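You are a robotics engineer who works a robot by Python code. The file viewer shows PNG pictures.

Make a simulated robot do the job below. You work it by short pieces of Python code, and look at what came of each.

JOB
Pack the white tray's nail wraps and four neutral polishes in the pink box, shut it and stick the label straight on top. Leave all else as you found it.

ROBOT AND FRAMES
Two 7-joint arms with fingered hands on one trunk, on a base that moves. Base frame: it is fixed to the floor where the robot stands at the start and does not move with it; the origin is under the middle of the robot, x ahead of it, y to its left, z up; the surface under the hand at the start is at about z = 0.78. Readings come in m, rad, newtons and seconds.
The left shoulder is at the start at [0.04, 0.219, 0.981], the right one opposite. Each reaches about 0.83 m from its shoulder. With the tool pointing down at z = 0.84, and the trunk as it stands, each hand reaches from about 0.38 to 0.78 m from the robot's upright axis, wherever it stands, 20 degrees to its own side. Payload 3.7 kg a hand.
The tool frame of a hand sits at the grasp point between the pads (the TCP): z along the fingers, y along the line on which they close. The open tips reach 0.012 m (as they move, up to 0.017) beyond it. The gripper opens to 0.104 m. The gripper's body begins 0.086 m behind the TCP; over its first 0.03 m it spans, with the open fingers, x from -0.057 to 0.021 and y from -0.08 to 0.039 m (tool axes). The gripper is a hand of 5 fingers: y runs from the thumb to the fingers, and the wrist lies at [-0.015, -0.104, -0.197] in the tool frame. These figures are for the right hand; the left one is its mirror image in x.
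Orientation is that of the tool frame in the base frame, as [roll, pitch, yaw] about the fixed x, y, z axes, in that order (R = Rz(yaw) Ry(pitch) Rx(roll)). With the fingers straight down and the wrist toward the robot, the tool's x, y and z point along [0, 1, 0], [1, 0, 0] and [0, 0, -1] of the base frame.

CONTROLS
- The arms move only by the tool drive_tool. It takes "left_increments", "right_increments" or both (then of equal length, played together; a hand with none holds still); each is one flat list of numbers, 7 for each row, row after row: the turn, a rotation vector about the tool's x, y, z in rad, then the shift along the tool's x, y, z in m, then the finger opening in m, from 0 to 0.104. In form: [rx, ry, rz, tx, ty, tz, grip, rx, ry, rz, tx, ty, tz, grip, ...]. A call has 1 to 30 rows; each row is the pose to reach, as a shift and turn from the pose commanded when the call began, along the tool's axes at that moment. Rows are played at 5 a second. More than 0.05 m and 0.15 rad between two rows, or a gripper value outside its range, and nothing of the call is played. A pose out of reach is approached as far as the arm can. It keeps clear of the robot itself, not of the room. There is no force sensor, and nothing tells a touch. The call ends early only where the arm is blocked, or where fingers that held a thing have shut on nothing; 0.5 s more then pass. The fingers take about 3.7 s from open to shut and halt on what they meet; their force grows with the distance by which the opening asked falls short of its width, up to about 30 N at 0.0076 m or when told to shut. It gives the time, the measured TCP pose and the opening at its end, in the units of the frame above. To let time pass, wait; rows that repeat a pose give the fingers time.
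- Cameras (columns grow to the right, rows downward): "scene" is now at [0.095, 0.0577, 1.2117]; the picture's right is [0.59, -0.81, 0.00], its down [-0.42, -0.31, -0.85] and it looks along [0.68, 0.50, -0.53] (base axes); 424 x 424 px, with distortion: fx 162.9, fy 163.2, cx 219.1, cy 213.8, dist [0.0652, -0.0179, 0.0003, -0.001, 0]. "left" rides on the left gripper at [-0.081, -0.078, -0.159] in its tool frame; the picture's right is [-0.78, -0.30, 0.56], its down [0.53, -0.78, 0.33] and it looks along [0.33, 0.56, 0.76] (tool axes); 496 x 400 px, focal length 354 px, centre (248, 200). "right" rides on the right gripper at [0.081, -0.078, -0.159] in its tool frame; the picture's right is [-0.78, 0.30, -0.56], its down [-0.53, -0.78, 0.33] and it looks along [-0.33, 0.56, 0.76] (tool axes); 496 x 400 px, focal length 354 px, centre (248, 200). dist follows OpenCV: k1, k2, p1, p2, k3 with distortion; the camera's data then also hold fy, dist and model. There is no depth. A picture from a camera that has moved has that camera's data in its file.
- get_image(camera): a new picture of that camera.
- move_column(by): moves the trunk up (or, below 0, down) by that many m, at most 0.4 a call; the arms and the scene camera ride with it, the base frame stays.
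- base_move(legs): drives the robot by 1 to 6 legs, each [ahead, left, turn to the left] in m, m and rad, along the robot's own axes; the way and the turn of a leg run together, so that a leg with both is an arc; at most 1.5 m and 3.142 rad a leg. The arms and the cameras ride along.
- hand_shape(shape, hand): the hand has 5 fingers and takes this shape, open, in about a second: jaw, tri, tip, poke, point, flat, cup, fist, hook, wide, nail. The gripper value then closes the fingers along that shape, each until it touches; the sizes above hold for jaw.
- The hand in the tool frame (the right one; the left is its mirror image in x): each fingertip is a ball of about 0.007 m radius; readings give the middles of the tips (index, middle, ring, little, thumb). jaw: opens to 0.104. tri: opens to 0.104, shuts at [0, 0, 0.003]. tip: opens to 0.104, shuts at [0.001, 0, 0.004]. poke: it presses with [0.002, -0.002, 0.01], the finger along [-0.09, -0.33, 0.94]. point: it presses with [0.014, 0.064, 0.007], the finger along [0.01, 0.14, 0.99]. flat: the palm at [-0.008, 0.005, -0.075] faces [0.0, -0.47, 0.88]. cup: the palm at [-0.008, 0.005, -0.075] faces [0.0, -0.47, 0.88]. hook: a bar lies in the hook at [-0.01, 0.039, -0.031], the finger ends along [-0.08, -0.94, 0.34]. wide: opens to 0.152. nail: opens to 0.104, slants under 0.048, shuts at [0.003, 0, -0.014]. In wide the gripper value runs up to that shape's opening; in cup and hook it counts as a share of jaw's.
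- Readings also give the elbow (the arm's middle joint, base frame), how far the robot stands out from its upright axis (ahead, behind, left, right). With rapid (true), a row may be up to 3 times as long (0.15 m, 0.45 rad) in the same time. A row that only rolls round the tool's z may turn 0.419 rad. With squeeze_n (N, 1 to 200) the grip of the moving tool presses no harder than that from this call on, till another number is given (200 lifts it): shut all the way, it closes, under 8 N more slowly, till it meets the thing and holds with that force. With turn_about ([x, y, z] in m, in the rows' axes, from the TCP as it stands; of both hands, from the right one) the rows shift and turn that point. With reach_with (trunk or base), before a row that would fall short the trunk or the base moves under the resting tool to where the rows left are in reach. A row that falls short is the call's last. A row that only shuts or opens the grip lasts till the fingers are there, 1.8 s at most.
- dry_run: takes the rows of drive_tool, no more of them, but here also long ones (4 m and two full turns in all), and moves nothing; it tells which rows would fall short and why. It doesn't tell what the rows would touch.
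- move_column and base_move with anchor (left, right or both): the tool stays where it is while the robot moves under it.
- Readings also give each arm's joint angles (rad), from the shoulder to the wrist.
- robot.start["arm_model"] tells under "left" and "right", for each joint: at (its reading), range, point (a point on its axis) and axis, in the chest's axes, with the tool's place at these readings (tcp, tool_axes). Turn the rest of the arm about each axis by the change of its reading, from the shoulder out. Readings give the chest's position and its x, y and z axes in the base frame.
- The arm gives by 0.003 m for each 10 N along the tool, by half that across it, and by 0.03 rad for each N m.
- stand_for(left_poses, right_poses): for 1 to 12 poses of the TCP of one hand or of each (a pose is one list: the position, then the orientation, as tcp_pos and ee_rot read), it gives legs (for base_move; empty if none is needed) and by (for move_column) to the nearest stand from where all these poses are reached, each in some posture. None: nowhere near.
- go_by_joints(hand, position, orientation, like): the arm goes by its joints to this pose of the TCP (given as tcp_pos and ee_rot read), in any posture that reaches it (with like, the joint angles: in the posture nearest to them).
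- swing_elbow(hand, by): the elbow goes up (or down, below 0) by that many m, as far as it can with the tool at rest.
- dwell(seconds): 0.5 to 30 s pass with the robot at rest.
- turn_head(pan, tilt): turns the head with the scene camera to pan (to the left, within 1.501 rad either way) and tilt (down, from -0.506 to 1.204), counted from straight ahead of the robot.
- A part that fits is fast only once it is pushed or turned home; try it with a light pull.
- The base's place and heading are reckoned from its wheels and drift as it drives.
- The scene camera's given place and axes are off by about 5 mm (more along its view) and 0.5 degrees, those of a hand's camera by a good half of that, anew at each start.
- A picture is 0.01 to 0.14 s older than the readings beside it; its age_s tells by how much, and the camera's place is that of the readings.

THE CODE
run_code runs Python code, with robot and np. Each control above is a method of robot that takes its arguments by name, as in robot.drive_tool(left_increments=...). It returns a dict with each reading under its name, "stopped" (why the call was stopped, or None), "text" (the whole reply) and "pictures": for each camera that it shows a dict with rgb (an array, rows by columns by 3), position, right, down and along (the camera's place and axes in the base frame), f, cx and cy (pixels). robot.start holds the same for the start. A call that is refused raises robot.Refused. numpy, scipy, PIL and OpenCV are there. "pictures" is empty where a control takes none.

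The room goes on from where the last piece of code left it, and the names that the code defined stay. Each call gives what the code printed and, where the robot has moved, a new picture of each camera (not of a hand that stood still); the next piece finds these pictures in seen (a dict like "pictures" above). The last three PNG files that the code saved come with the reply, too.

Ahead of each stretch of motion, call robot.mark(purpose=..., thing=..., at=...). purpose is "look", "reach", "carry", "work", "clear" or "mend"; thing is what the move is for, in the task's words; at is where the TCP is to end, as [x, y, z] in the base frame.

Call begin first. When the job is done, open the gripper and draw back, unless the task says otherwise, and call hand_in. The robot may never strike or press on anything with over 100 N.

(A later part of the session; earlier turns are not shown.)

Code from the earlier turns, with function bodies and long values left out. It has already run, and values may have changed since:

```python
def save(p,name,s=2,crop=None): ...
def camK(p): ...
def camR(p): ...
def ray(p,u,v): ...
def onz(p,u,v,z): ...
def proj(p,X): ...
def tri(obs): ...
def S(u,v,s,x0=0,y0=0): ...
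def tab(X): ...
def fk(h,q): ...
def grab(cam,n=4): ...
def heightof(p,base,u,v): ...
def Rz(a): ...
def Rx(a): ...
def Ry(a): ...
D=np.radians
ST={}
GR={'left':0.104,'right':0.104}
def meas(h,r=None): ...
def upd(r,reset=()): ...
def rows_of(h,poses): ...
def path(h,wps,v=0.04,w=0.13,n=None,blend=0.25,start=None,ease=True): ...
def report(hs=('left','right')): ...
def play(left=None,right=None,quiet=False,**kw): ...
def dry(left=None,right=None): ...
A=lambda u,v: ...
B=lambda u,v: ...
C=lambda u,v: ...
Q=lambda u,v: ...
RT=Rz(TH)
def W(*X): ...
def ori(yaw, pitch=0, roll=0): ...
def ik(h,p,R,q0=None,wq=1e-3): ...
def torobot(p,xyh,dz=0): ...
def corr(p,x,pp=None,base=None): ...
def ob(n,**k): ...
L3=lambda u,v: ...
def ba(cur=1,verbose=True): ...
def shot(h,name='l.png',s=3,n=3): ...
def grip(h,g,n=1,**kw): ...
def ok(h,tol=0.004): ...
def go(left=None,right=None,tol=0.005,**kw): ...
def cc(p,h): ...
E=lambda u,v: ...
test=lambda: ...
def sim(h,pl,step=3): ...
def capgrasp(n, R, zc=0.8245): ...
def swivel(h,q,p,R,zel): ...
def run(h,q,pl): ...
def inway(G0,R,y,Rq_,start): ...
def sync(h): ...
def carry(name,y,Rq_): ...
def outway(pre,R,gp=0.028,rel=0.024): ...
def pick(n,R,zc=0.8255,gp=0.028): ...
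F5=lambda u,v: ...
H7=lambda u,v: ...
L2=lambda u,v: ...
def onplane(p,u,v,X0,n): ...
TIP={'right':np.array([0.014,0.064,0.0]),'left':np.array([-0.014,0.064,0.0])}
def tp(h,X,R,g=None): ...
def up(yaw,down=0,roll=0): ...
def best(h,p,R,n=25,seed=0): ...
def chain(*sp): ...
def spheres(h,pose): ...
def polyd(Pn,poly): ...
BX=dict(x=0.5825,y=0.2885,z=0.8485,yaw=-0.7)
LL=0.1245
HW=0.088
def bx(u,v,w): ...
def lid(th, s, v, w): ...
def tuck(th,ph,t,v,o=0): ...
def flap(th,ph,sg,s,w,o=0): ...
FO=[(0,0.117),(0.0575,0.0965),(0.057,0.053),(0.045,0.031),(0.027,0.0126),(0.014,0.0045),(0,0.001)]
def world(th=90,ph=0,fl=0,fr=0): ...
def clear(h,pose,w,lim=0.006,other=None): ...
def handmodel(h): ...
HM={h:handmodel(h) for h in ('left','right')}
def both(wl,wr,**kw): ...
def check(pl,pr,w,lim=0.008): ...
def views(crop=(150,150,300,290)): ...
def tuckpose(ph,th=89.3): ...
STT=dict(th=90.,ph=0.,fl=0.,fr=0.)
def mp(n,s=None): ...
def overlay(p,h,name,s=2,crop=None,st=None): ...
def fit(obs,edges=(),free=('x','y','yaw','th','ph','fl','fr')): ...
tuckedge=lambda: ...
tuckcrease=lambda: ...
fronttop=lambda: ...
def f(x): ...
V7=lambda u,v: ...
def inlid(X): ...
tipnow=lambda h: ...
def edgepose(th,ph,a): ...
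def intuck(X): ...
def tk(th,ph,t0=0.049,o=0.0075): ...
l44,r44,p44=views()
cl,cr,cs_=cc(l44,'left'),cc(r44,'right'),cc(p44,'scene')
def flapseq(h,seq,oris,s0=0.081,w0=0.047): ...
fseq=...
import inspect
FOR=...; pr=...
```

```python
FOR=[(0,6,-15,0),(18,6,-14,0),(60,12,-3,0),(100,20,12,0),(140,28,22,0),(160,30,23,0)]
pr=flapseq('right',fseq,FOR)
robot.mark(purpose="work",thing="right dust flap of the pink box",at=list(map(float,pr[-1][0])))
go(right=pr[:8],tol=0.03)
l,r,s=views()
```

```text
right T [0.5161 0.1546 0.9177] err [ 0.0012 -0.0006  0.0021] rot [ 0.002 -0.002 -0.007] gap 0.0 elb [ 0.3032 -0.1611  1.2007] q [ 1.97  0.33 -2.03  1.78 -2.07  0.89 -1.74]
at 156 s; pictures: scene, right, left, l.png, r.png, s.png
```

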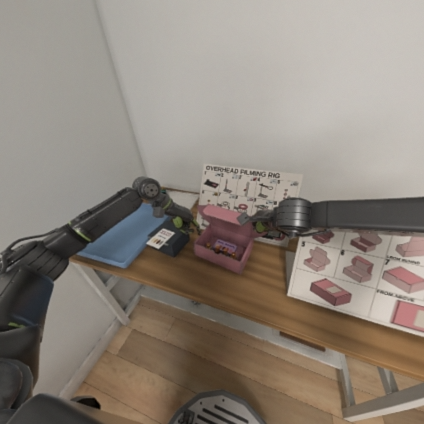

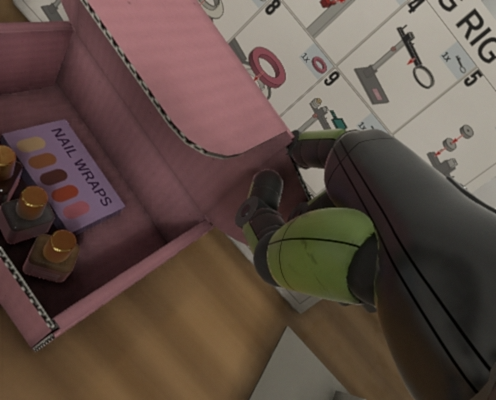

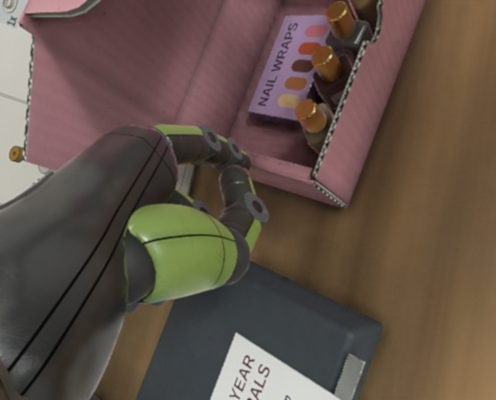

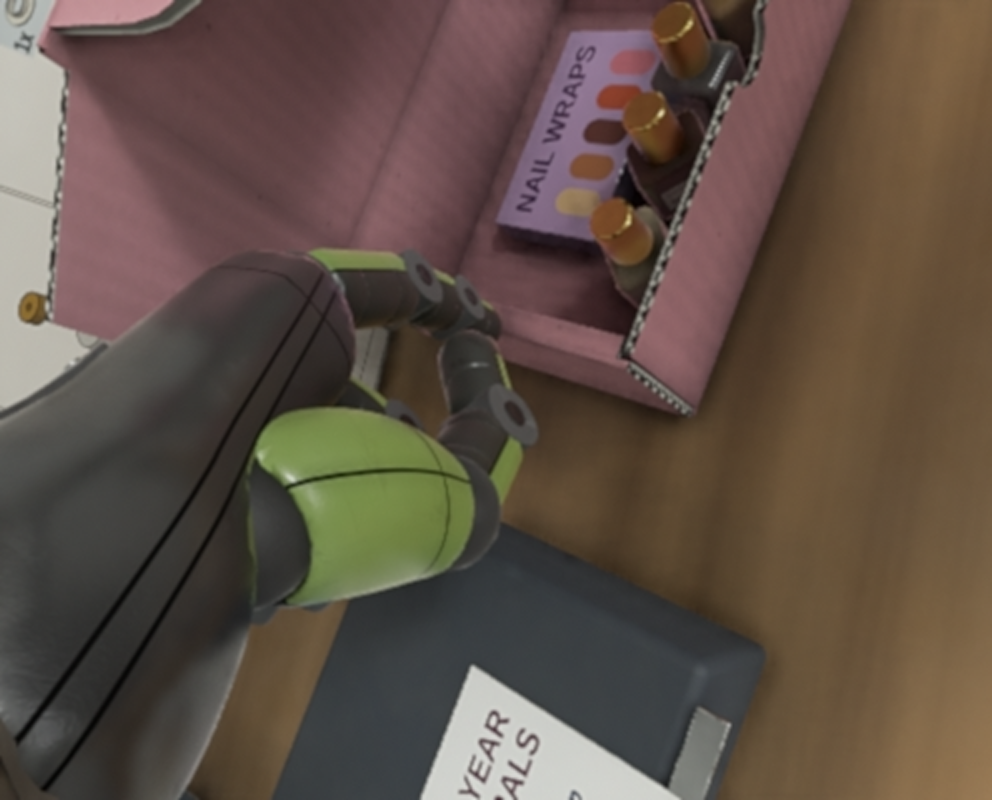

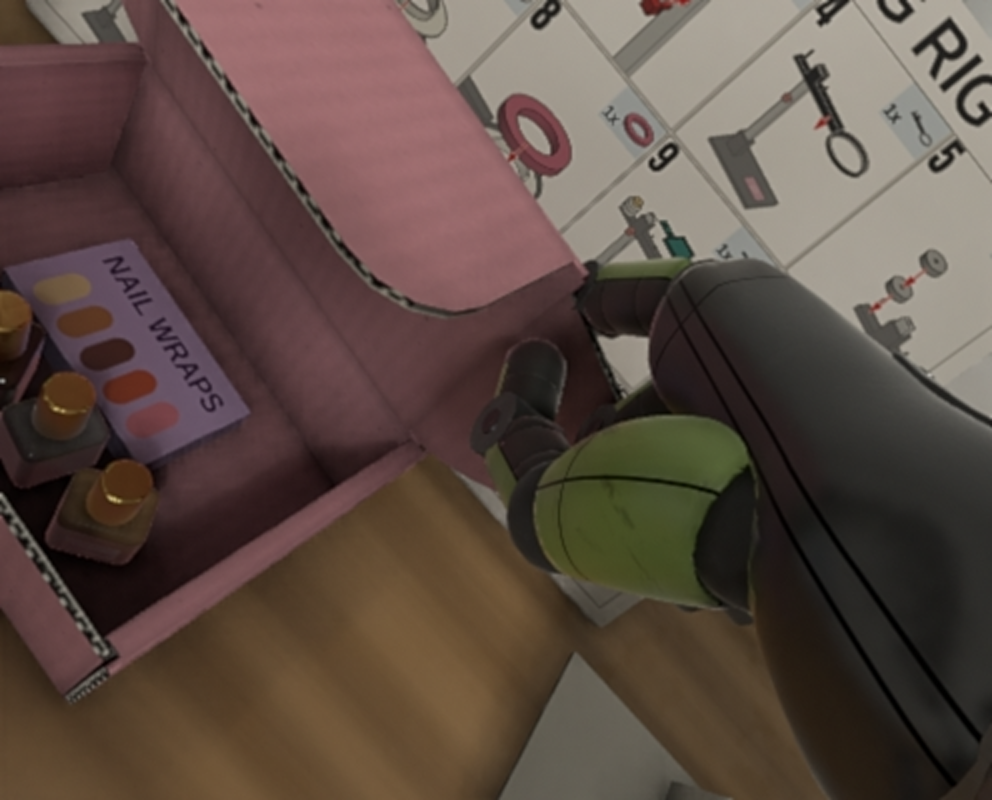

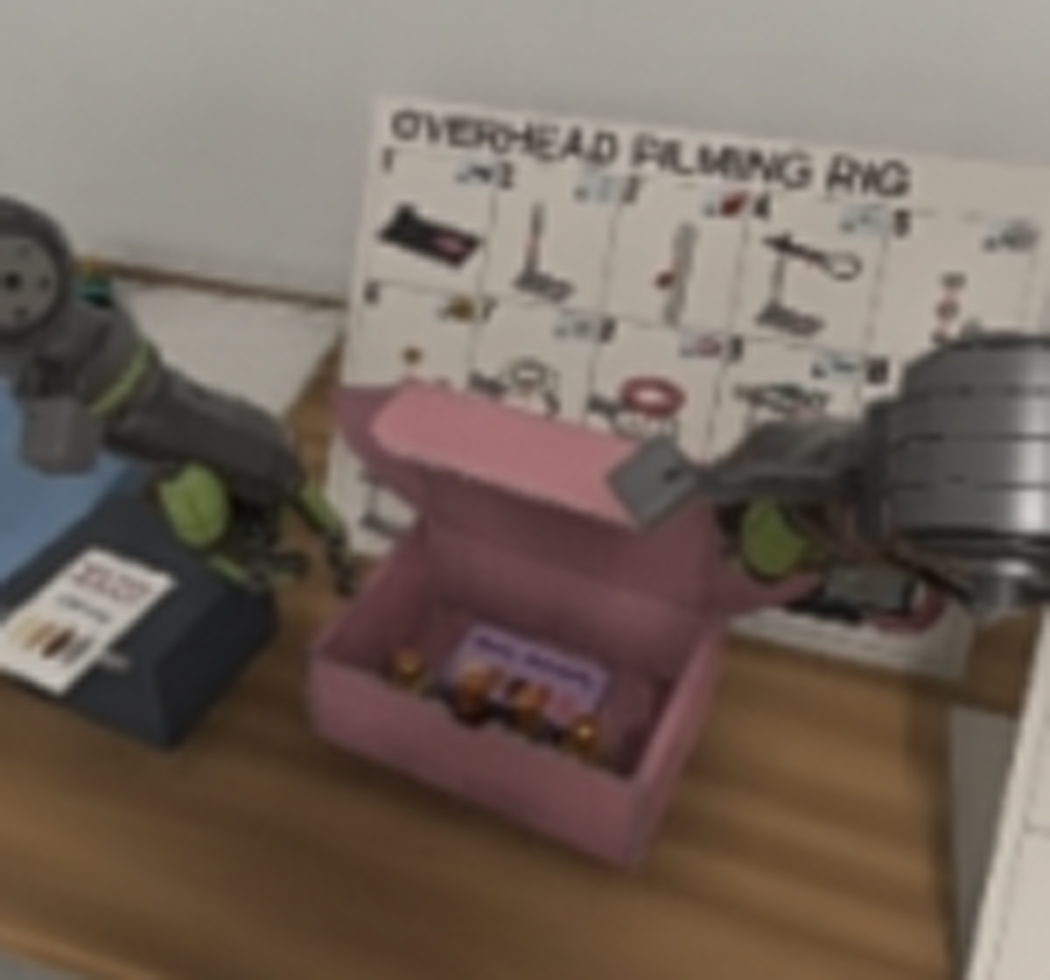

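```python
save(l,'l3.png',3); save(r,'r3.png',3)
print(ST.keys())
```

```text
dict_keys(['stopped', 'text', 'clock', 'left_tcp_pos', 'left_ee_rot', 'left_finger_gap', 'left_shape', 'left_fingertips', 'left_joint angles', 'left_elbow', 'right_tcp_pos', 'right_ee_rot', 'right_finger_gap', 'right_shape', 'right_fingertips', 'right_joint angles', 'right_elbow', 'trunk travel left (down, up)', 'robot x, y, heading', 'stands out', 'chest position', 'chest axes', 'head pan, tilt', "right joints allow a turn about the tool's z of", "left joints allow a turn about the tool's z of", 'left hand out of reach, approached as far as the arm can'])
at 156 s; pictures: l3.png, r3.png
```

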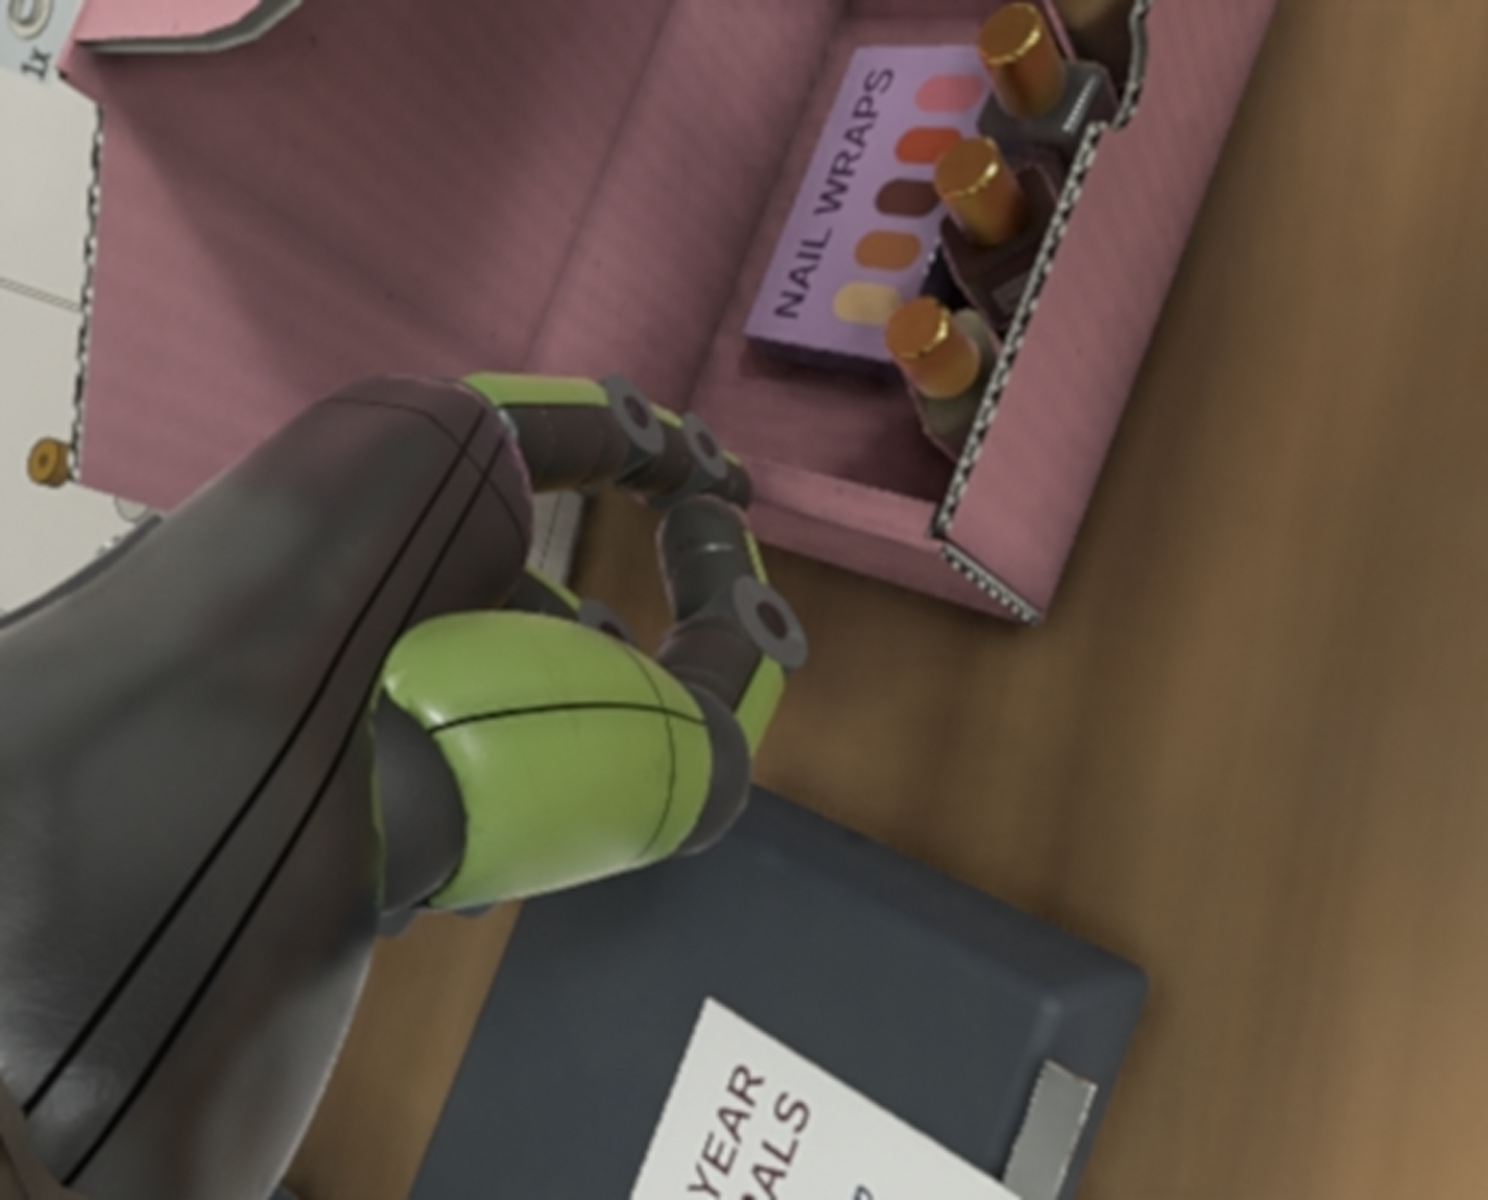

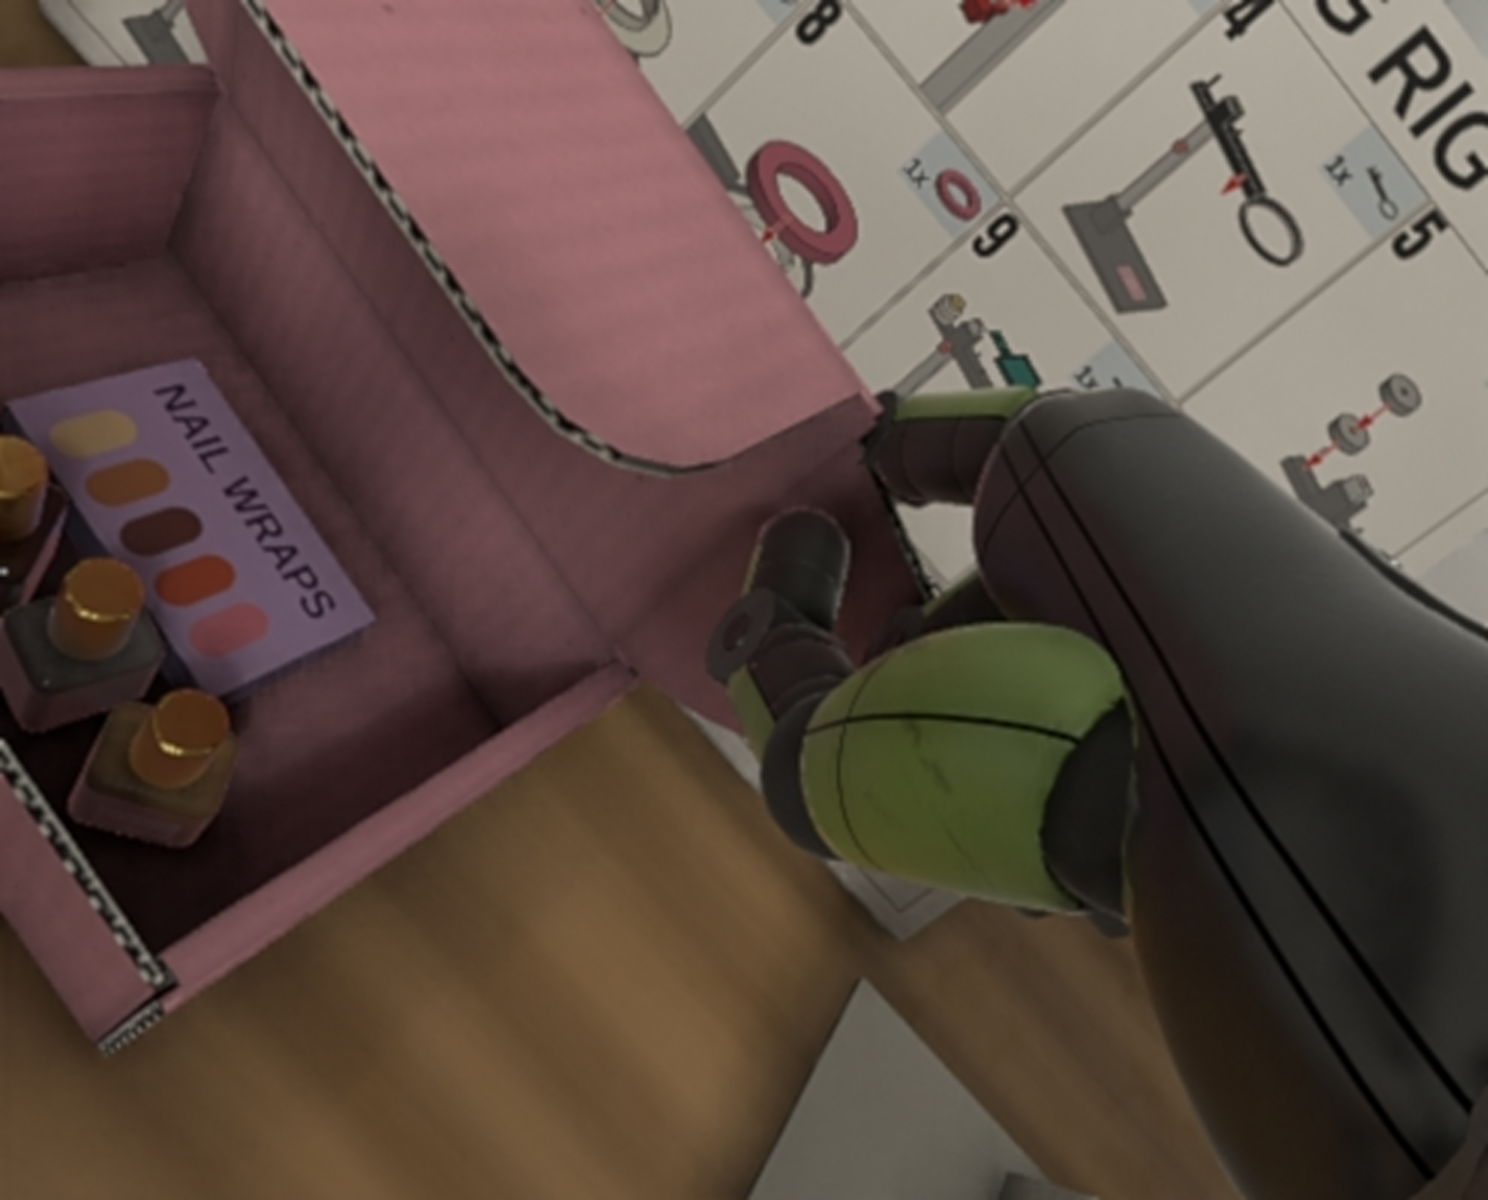

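```python
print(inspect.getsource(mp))
cl=cc(l,'left'); cr=cc(r,'right'); cs=cc(s,'scene')
obs=[(cl,'FtL',L3(940,537)),(cl,'FbL',L3(1040,620)),(cl,'notchL',L3(1100,125)),(cl,'lidL',L3(58,72)),(cl,'flapL',L3(73,481)),
     (cr,'FtR',L3(168,990)),(cr,'FbR',L3(102,1050)),(cr,'BtR',L3(636,672)),(cr,'lidR',L3(880,408)),(cr,'BtL',L3(215,68))]
fe=lambda:(flap(STT['th'],STT['fr'],-1,0.117,0),flap(STT['th'],STT['fr'],-1,0.0965,0.0575))
fit(obs,[(cr,tuckedge,L3(252,8)),(cr,tuckedge,L3(510,370)),(cr,fe,L3(928,588)),(cr,fe,L3(900,535))])
overlay(r,'right','r.png'); overlay(l,'left','l.png'); overlay(s,'scene','s.png',7,(150,150,300,290))
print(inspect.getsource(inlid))
print(tipnow('right'),inlid(tipnow('right')), tipnow('left'))
print([inlid(tab(np.array(x))).round(4) for x in ST['right_fingertips']])
print(HM)
```

```text
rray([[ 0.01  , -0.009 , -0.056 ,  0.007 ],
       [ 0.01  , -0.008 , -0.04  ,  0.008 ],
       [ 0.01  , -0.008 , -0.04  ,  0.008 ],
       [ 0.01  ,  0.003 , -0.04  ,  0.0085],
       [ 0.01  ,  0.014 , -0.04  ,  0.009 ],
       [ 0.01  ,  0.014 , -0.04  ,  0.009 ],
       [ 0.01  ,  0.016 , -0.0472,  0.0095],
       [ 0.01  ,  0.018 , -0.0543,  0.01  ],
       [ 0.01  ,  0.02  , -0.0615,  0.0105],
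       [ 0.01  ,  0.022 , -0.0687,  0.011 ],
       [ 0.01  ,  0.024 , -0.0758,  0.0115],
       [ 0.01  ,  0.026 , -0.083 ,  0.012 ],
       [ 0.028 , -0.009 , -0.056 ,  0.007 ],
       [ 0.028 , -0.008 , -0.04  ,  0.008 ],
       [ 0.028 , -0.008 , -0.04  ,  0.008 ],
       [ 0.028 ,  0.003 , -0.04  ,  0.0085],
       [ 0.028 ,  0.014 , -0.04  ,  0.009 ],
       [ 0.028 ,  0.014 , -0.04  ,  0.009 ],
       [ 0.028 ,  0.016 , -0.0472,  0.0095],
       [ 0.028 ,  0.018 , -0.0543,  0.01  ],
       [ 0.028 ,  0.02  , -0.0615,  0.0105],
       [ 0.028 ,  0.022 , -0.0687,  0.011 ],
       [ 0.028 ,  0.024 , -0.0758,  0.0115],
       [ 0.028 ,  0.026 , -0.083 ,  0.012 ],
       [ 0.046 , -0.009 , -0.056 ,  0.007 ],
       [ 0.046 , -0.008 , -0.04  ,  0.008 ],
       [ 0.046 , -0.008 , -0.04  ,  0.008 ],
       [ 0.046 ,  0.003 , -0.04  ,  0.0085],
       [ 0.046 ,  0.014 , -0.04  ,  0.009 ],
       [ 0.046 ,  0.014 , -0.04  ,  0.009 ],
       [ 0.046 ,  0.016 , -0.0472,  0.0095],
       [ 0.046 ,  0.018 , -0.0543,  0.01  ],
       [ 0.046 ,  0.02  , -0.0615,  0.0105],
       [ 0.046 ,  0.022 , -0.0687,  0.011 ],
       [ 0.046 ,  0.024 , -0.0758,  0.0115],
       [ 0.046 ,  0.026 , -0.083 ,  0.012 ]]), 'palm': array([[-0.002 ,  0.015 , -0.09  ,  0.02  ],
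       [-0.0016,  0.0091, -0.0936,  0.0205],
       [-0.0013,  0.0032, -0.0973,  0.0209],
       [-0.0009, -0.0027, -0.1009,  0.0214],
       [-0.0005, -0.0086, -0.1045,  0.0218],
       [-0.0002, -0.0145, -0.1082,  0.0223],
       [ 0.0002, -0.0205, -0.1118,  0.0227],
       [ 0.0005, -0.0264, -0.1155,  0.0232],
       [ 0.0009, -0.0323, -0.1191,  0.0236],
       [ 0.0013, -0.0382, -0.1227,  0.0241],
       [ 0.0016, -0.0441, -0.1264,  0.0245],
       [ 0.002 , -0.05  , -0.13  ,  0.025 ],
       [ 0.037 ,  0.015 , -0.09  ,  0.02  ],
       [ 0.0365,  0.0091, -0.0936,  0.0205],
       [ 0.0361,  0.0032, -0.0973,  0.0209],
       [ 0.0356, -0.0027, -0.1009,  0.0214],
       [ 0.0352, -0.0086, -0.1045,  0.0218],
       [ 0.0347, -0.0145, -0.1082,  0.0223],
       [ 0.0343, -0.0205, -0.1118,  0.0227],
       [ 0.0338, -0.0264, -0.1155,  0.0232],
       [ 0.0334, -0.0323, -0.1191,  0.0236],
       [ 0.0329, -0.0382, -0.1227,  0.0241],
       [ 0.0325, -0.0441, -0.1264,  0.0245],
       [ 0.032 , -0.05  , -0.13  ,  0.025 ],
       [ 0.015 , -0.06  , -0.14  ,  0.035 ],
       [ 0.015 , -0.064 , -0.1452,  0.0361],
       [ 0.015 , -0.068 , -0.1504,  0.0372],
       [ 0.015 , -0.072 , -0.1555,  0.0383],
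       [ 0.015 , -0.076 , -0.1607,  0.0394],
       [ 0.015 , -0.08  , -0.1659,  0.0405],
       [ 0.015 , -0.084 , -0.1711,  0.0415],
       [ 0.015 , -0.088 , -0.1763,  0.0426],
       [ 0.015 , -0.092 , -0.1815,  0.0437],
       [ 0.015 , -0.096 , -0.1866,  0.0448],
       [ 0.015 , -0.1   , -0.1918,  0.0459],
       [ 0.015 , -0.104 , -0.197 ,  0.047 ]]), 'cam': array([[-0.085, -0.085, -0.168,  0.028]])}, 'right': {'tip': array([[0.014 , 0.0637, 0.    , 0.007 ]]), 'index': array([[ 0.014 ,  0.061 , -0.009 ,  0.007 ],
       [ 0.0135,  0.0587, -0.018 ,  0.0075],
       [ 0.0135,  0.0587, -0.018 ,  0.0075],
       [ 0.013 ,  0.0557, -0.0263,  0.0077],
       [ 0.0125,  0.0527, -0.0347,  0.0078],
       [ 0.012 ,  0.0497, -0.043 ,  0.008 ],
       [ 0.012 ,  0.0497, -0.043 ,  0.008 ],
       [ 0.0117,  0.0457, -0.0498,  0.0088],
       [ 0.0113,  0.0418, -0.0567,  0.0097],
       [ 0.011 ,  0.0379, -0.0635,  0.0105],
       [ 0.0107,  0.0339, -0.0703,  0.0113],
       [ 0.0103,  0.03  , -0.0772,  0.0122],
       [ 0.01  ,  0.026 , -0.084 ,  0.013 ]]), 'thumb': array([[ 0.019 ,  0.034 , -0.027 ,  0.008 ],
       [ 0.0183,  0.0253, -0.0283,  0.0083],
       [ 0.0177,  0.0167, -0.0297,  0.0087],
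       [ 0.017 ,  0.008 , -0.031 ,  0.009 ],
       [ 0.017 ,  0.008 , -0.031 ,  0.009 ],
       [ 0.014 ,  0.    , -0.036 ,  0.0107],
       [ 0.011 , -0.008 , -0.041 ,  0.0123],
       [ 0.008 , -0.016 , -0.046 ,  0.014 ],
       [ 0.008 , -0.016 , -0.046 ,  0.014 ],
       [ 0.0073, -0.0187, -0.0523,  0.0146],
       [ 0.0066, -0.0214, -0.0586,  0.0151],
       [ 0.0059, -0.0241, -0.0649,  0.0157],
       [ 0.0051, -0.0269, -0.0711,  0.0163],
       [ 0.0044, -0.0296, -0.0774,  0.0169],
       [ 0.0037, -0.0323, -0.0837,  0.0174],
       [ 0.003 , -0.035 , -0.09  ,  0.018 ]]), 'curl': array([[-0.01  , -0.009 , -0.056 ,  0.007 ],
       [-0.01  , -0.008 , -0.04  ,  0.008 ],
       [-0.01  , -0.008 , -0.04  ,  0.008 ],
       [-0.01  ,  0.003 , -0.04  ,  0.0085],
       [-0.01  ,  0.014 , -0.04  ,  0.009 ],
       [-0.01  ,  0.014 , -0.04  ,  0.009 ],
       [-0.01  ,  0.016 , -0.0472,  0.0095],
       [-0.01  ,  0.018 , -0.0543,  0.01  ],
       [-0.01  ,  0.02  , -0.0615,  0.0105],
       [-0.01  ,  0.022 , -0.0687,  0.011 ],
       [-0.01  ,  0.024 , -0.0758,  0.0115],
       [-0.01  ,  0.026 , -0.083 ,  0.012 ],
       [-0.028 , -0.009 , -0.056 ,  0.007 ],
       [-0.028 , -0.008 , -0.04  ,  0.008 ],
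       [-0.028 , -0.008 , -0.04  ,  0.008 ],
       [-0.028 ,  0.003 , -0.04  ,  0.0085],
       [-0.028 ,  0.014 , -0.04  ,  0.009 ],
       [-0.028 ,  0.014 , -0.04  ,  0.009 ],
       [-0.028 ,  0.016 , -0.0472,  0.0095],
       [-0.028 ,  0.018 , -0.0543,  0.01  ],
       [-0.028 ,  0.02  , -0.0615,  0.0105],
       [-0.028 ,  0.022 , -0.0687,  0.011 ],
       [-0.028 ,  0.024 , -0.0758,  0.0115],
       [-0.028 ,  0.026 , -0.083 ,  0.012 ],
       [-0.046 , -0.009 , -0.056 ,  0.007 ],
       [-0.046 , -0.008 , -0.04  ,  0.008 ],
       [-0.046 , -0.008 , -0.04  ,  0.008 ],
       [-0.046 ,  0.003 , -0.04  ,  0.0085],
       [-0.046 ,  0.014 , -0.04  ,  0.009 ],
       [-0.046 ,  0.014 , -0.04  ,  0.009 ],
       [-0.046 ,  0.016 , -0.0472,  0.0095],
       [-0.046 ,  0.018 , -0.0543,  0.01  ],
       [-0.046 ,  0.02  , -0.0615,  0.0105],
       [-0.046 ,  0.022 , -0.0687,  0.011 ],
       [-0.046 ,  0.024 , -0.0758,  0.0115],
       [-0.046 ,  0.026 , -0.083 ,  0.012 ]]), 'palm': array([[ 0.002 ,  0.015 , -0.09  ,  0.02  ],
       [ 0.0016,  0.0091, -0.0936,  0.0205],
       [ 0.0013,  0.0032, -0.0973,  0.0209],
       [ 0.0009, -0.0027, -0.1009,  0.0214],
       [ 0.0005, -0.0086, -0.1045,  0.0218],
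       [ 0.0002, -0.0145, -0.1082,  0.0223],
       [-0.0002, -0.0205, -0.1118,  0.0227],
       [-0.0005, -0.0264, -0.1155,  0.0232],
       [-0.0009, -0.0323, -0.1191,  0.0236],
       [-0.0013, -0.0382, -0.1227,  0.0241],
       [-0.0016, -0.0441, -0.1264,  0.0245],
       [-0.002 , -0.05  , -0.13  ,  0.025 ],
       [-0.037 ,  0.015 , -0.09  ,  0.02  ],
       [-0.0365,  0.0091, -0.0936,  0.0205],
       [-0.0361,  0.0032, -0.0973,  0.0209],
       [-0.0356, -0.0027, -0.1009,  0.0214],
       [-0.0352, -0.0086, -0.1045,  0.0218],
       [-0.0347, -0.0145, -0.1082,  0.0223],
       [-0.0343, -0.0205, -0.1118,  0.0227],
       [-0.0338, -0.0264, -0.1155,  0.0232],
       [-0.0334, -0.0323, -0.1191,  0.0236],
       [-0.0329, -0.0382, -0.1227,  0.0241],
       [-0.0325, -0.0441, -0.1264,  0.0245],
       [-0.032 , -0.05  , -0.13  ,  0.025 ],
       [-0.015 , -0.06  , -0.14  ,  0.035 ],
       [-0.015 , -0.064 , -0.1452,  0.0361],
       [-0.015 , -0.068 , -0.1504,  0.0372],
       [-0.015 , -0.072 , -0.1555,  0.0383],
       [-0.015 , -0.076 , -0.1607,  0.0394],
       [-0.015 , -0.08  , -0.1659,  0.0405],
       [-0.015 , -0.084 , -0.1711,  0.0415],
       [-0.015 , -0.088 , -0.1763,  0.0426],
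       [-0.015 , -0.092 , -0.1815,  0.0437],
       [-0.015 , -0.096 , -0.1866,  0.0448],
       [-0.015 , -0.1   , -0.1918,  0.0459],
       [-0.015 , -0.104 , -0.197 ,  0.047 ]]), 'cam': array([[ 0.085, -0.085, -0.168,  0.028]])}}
at 156 s; pictures: r.png, l.png, s.png
```

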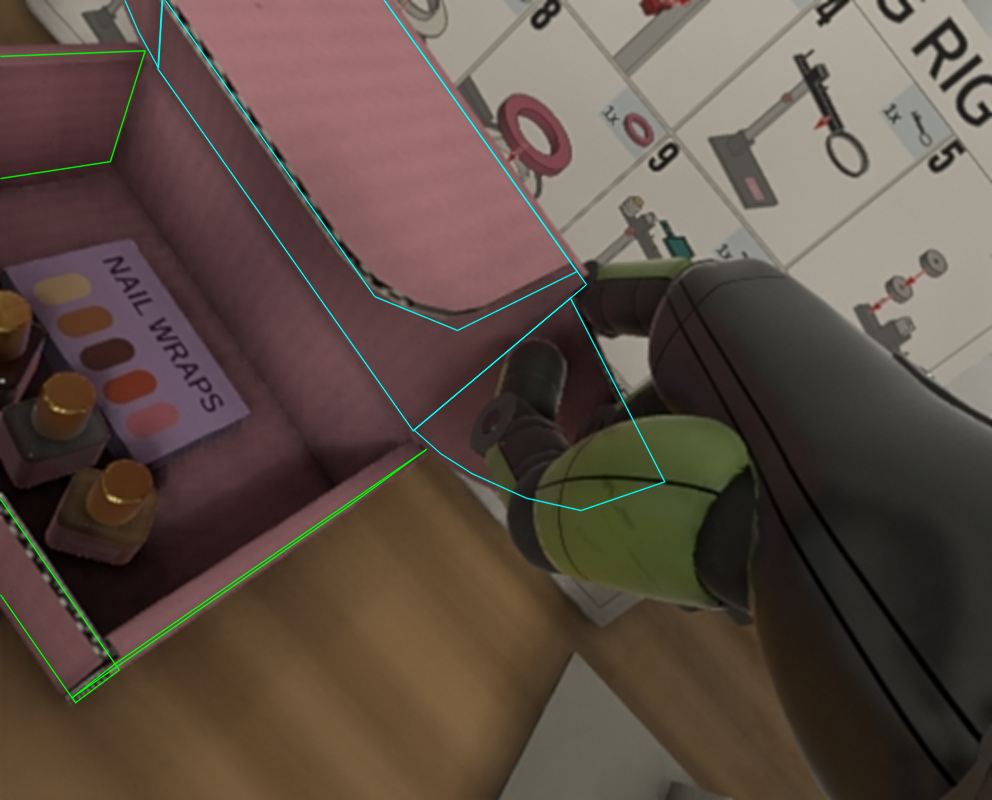

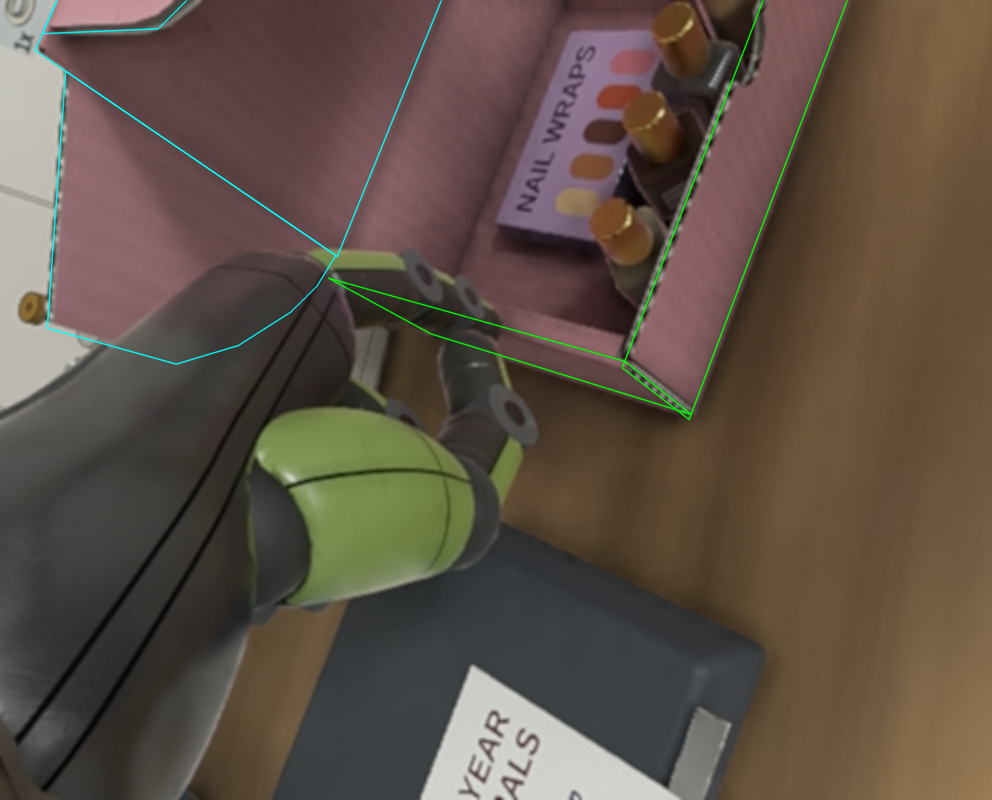

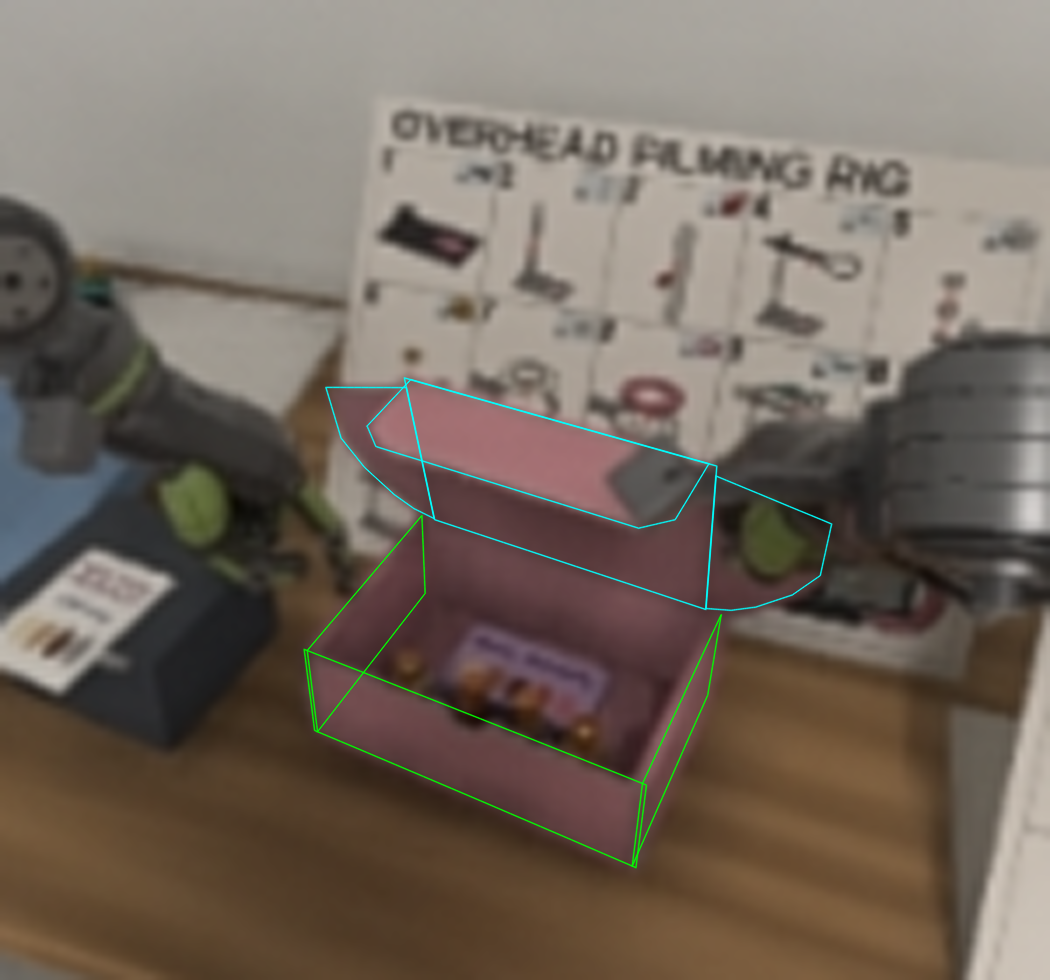

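```python
print(BX,STT)
print(tipnow('right'),inlid(tipnow('right')), tipnow('left'))
print([inlid(tab(np.array(x))).round(4) for x in ST['right_fingertips']])
pR,RR=meas('right')
print([(RR.T@(np.array(x)-pR)).round(4) for x in ST['right_fingertips']])
sp=spheres('right',meas('right'))
for k in ('index','thumb'):
    print(k,[np.r_[inlid(x[:3]),x[3]].round(3).tolist() for x in sp[k][::2]])
print(clear('right',meas('right'),world(**STT),0.008))
```

```text
{'x': 0.5888404471868727, 'y': 0.27193858541982974, 'z': 0.8485, 'yaw': -9.868673160596861} {'th': 77.17984756107973, 'ph': 78.04366122901793, 'fl': -0.42723802420902307, 'fr': -7.752538221450067}
[0.5717 0.1864 0.9254] [ 0.0755 -0.0872 -0.0149] [0.5252 0.3831 0.8549]
[array([-0.7126, -0.3063,  0.6929]), array([-0.7625, -0.3746,  0.7313]), array([-0.7643, -0.3778,  0.7473]), array([-0.7662, -0.3766,  0.7594]), array([-0.7392, -0.3399,  0.6968])]
[array([ 0.0628, -0.6016,  0.8517]), array([ 0.0151, -0.6636,  0.9017]), array([ 0.0195, -0.679 ,  0.9052]), array([ 0.026 , -0.689 ,  0.9085]), array([ 0.0322, -0.6188,  0.8766])]
index [[0.085, -0.088, -0.013, 0.007], [0.094, -0.09, -0.013, 0.008], [0.111, -0.094, -0.01, 0.008], [0.119, -0.097, -0.008, 0.008], [0.133, -0.102, -0.003, 0.01], [0.147, -0.107, 0.002, 0.011], [0.161, -0.112, 0.007, 0.013]]
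thumb [[0.105, -0.097, 0.011, 0.008], [0.109, -0.106, 0.025, 0.009], [0.111, -0.111, 0.032, 0.009], [0.121, -0.125, 0.042, 0.012], [0.127, -0.131, 0.047, 0.014], [0.139, -0.136, 0.05, 0.015], [0.152, -0.14, 0.053, 0.016], [0.165, -0.145, 0.055, 0.017]]
{'tip-lid': 6, 'tip-flapR': 6, 'index-lid': 2, 'index-tuck': 6, 'index-flapR': -1, 'thumb-lid': 5, 'thumb-flapR': 2}
at 156 s; pictures: none, as the robot has not moved
```

```python
FD={'right':np.array([0.035,0.28,0.96]),'left':np.array([-0.035,0.28,0.96])}
def lidaxes(th):
    o=lid(th,0,0,0); return np.array([lid(th,1,0,0)-o,lid(th,0,1,0)-o,lid(th,0,0,1)-o])
def wedge(h,R,th):
    sg=1 if h=='left' else -1
    d=lidaxes(th)@(RT.T@R@FD[h]); d/=np.linalg.norm(d)
    hp=np.hypot(d[1],d[2]); beta=np.degrees(np.arctan2(-sg*d[1],-d[2]))
    return d,hp,beta
def edgepose(h,R,th,a,gap=0.0,se=0.082,back=0.016):
    sg=1 if h=='left' else -1
    d,hp,beta=wedge(h,R,th); n=np.array([0,-sg*np.cos(D(beta)),np.sin(D(beta))])
    E=np.array([se,sg*(HW+0.0573*np.cos(D(a))),0.0573*np.sin(D(a))])
    T=E-n*(0.0075+0.0006+gap)+d*back
    return tp(h,lid(th,*T),R)
res=[]
w0=world(90,80,0,0); w0={k:w0[k] for k in ('sheet2','sheet1','tuck','wallR')}
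for yaw in range(-50,61,10):
  for pit in range(0,51,10):
    for ro in range(-30,61,10):
        R=ori(yaw,pit,ro); d,hp,beta=wedge('right',R,88)
        if not(18<beta<42 and hp>0.4): continue
        P=edgepose('right',R,90,0,0.004); c=clear('right',P,w0,0.05)
        m=min(c.values()) if c else 50
        if m>2:
            q,e,pts=ik('right',P[0],P[1],ST['right_joint angles'])
            res.append((yaw,pit,ro,round(hp,2),round(beta),m,min(c,key=c.get),round(e,4),q.round(2).tolist()))
for x in res: print(x)
```

```text
(-50, 0, 30, np.float64(0.56), 22, 37, 'thumb-tuck', np.float64(0.0), [1.84, 0.15, -1.93, 1.72, -2.14, 1.47, -0.43])
(-50, 0, 40, np.float64(0.68), 27, 38, 'curl-sheet2', np.float64(0.0), [1.71, 0.23, -1.85, 1.81, -2.39, 1.52, -0.32])
(-50, 0, 50, np.float64(0.79), 30, 35, 'curl-sheet2', np.float64(0.0), [1.57, 0.28, -1.78, 1.87, -2.66, 1.56, -0.25])
(-50, 0, 60, np.float64(0.88), 32, 33, 'curl-sheet2', np.float64(0.0), [1.6, 0.28, -1.92, 1.91, -2.81, 1.51, -0.0])
(-50, 10, 40, np.float64(0.74), 19, 39, 'curl-sheet2', np.float64(0.0), [1.66, 0.17, -1.89, 1.81, -2.54, 1.65, -0.34])
(-50, 10, 50, np.float64(0.83), 24, 33, 'curl-sheet2', np.float64(0.0), [1.53, 0.23, -1.84, 1.86, -2.81, 1.66, -0.29])
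(-50, 10, 60, np.float64(0.91), 28, 29, 'curl-sheet2', np.float64(0.0), [1.73, 0.14, -2.16, 1.88, -2.81, 1.56, 0.13])
(-50, 20, 50, np.float64(0.87), 19, 30, 'curl-sheet2', np.float64(0.0), [1.64, 0.13, -2.06, 1.83, -2.81, 1.7, -0.17])
(-50, 20, 60, np.float64(0.93), 24, 25, 'curl-sheet2', np.float64(0.0), [1.78, 0.01, -2.34, 1.84, -2.81, 1.62, 0.21])
(-50, 30, 60, np.float64(0.96), 21, 22, 'curl-sheet2', np.float64(0.0), [1.79, -0.1, -2.49, 1.78, -2.81, 1.69, 0.25])
(-50, 40, 60, np.float64(0.98), 19, 18, 'curl-sheet2', np.float64(0.0131), [1.75, -0.15, -2.52, 1.71, -2.81, 1.78, 0.15])
(-50, 50, 60, np.float64(0.99), 18, 15, 'curl-sheet2', np.float64(0.0321), [1.71, -0.18, -2.52, 1.65, -2.81, 1.85, 0.02])
(-40, 0, 20, np.float64(0.43), 24, 35, 'curl-sheet2', np.float64(0.0), [1.92, 0.18, -1.97, 1.71, -1.99, 1.37, -0.71])
(-40, 0, 30, np.float64(0.56), 33, 28, 'curl-sheet2', np.float64(0.0), [1.82, 0.27, -1.9, 1.81, -2.22, 1.37, -0.57])
(-40, 0, 40, np.float64(0.68), 38, 22, 'curl-sheet2', np.float64(0.0), [1.68, 0.35, -1.82, 1.9, -2.47, 1.39, -0.47])
(-40, 0, 50, np.float64(0.79), 41, 18, 'curl-sheet2', np.float64(0.0), [1.53, 0.41, -1.74, 1.95, -2.72, 1.39, -0.39])
(-40, 10, 30, np.float64(0.63), 21, 31, 'curl-sheet2', np.float64(0.0), [1.76, 0.22, -1.93, 1.84, -2.41, 1.52, -0.54])
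(-40, 10, 40, np.float64(0.74), 29, 22, 'curl-sheet2', np.float64(0.0), [1.63, 0.31, -1.86, 1.91, -2.66, 1.52, -0.47])
(-40, 10, 50, np.float64(0.83), 34, 17, 'curl-sheet2', np.float64(0.0), [1.67, 0.32, -2.0, 1.95, -2.81, 1.43, -0.22])
(-40, 10, 60, np.float64(0.91), 38, 15, 'curl-sheet2', np.float64(0.0009), [2.02, -0.0, -2.52, 1.96, -2.81, 1.29, 0.5])
(-40, 20, 40, np.float64(0.8), 22, 22, 'curl-sheet2', np.float64(0.0), [1.6, 0.25, -1.95, 1.9, -2.81, 1.61, -0.46])
(-40, 20, 50, np.float64(0.87), 29, 14, 'curl-sheet2', np.float64(0.0), [1.84, 0.12, -2.31, 1.93, -2.81, 1.47, 0.02])
(-40, 20, 60, np.float64(0.94), 34, 13, 'curl-sheet2', np.float64(0.011), [1.95, -0.05, -2.52, 1.92, -2.81, 1.45, 0.39])
(-40, 30, 50, np.float64(0.92), 25, 12, 'curl-sheet2', np.float64(0.0), [1.89, -0.05, -2.5, 1.88, -2.81, 1.55, 0.15])
(-40, 30, 60, np.float64(0.96), 31, 9, 'palm-sheet2', np.float64(0.0239), [1.88, -0.09, -2.52, 1.86, -2.81, 1.58, 0.27])
(-40, 40, 50, np.float64(0.95), 22, 10, 'curl-sheet2', np.float64(0.0136), [1.82, -0.11, -2.52, 1.81, -2.81, 1.68, 0.06])
(-40, 40, 60, np.float64(0.98), 29, 6, 'palm-sheet2', np.float64(0.0396), [1.83, -0.13, -2.52, 1.8, -2.81, 1.68, 0.16])
(-40, 50, 50, np.float64(0.98), 20, 8, 'curl-sheet2', np.float64(0.0315), [1.77, -0.14, -2.52, 1.74, -2.81, 1.78, -0.05])
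(-40, 50, 60, np.float64(0.99), 28, 4, 'palm-sheet2', np.float64(0.0577), [1.78, -0.16, -2.52, 1.74, -2.81, 1.76, 0.04])
(-30, 0, 20, np.float64(0.43), 34, 20, 'curl-sheet2', np.float64(0.0), [1.91, 0.28, -1.96, 1.79, -2.07, 1.27, -0.85])
(-30, 10, 20, np.float64(0.53), 21, 25, 'curl-sheet2', np.float64(0.0), [1.85, 0.25, -1.97, 1.85, -2.29, 1.41, -0.76])
(-30, 10, 30, np.float64(0.64), 32, 15, 'curl-sheet2', np.float64(0.0), [1.73, 0.35, -1.9, 1.93, -2.51, 1.38, -0.68])
(-30, 10, 40, np.float64(0.74), 39, 6, 'curl-sheet2', np.float64(0.0), [1.59, 0.44, -1.82, 1.98, -2.74, 1.34, -0.62])
(-30, 20, 30, np.float64(0.72), 24, 16, 'curl-sheet2', np.float64(0.0), [1.66, 0.32, -1.94, 1.94, -2.72, 1.51, -0.66])
(-30, 20, 40, np.float64(0.8), 32, 6, 'curl-sheet2', np.float64(0.0), [1.83, 0.27, -2.21, 1.98, -2.81, 1.35, -0.28])
(-30, 30, 30, np.float64(0.81), 18, 15, 'curl-sheet2', np.float64(0.0), [1.74, 0.2, -2.15, 1.93, -2.81, 1.58, -0.5])
(-30, 30, 40, np.float64(0.86), 27, 4, 'curl-sheet2', np.float64(0.0006), [1.97, -0.0, -2.52, 1.95, -2.81, 1.41, 0.02])
(-30, 40, 40, np.float64(0.92), 24, 3, 'curl-sheet2', np.float64(0.0151), [1.89, -0.06, -2.52, 1.89, -2.81, 1.57, -0.06])
(-20, 10, 20, np.float64(0.54), 31, 9, 'curl-sheet2', np.float64(0.0), [1.82, 0.37, -1.95, 1.92, -2.37, 1.27, -0.91])
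(-20, 20, 20, np.float64(0.65), 23, 11, 'curl-sheet2', np.float64(0.0), [1.74, 0.35, -1.97, 1.96, -2.62, 1.41, -0.85])
(-20, 30, 20, np.float64(0.75), 18, 11, 'curl-sheet2', np.float64(0.0), [1.72, 0.29, -2.08, 1.97, -2.81, 1.52, -0.75])
(-10, 10, 10, np.float64(0.45), 26, 6, 'curl-sheet2', np.float64(0.0), [1.9, 0.37, -2.01, 1.9, -2.27, 1.2, -1.15])
(-10, 20, 10, np.float64(0.59), 20, 8, 'curl-sheet2', np.float64(0.0), [1.81, 0.36, -2.02, 1.97, -2.54, 1.33, -1.03])
at 156 s; pictures: none, as the robot has not moved
```

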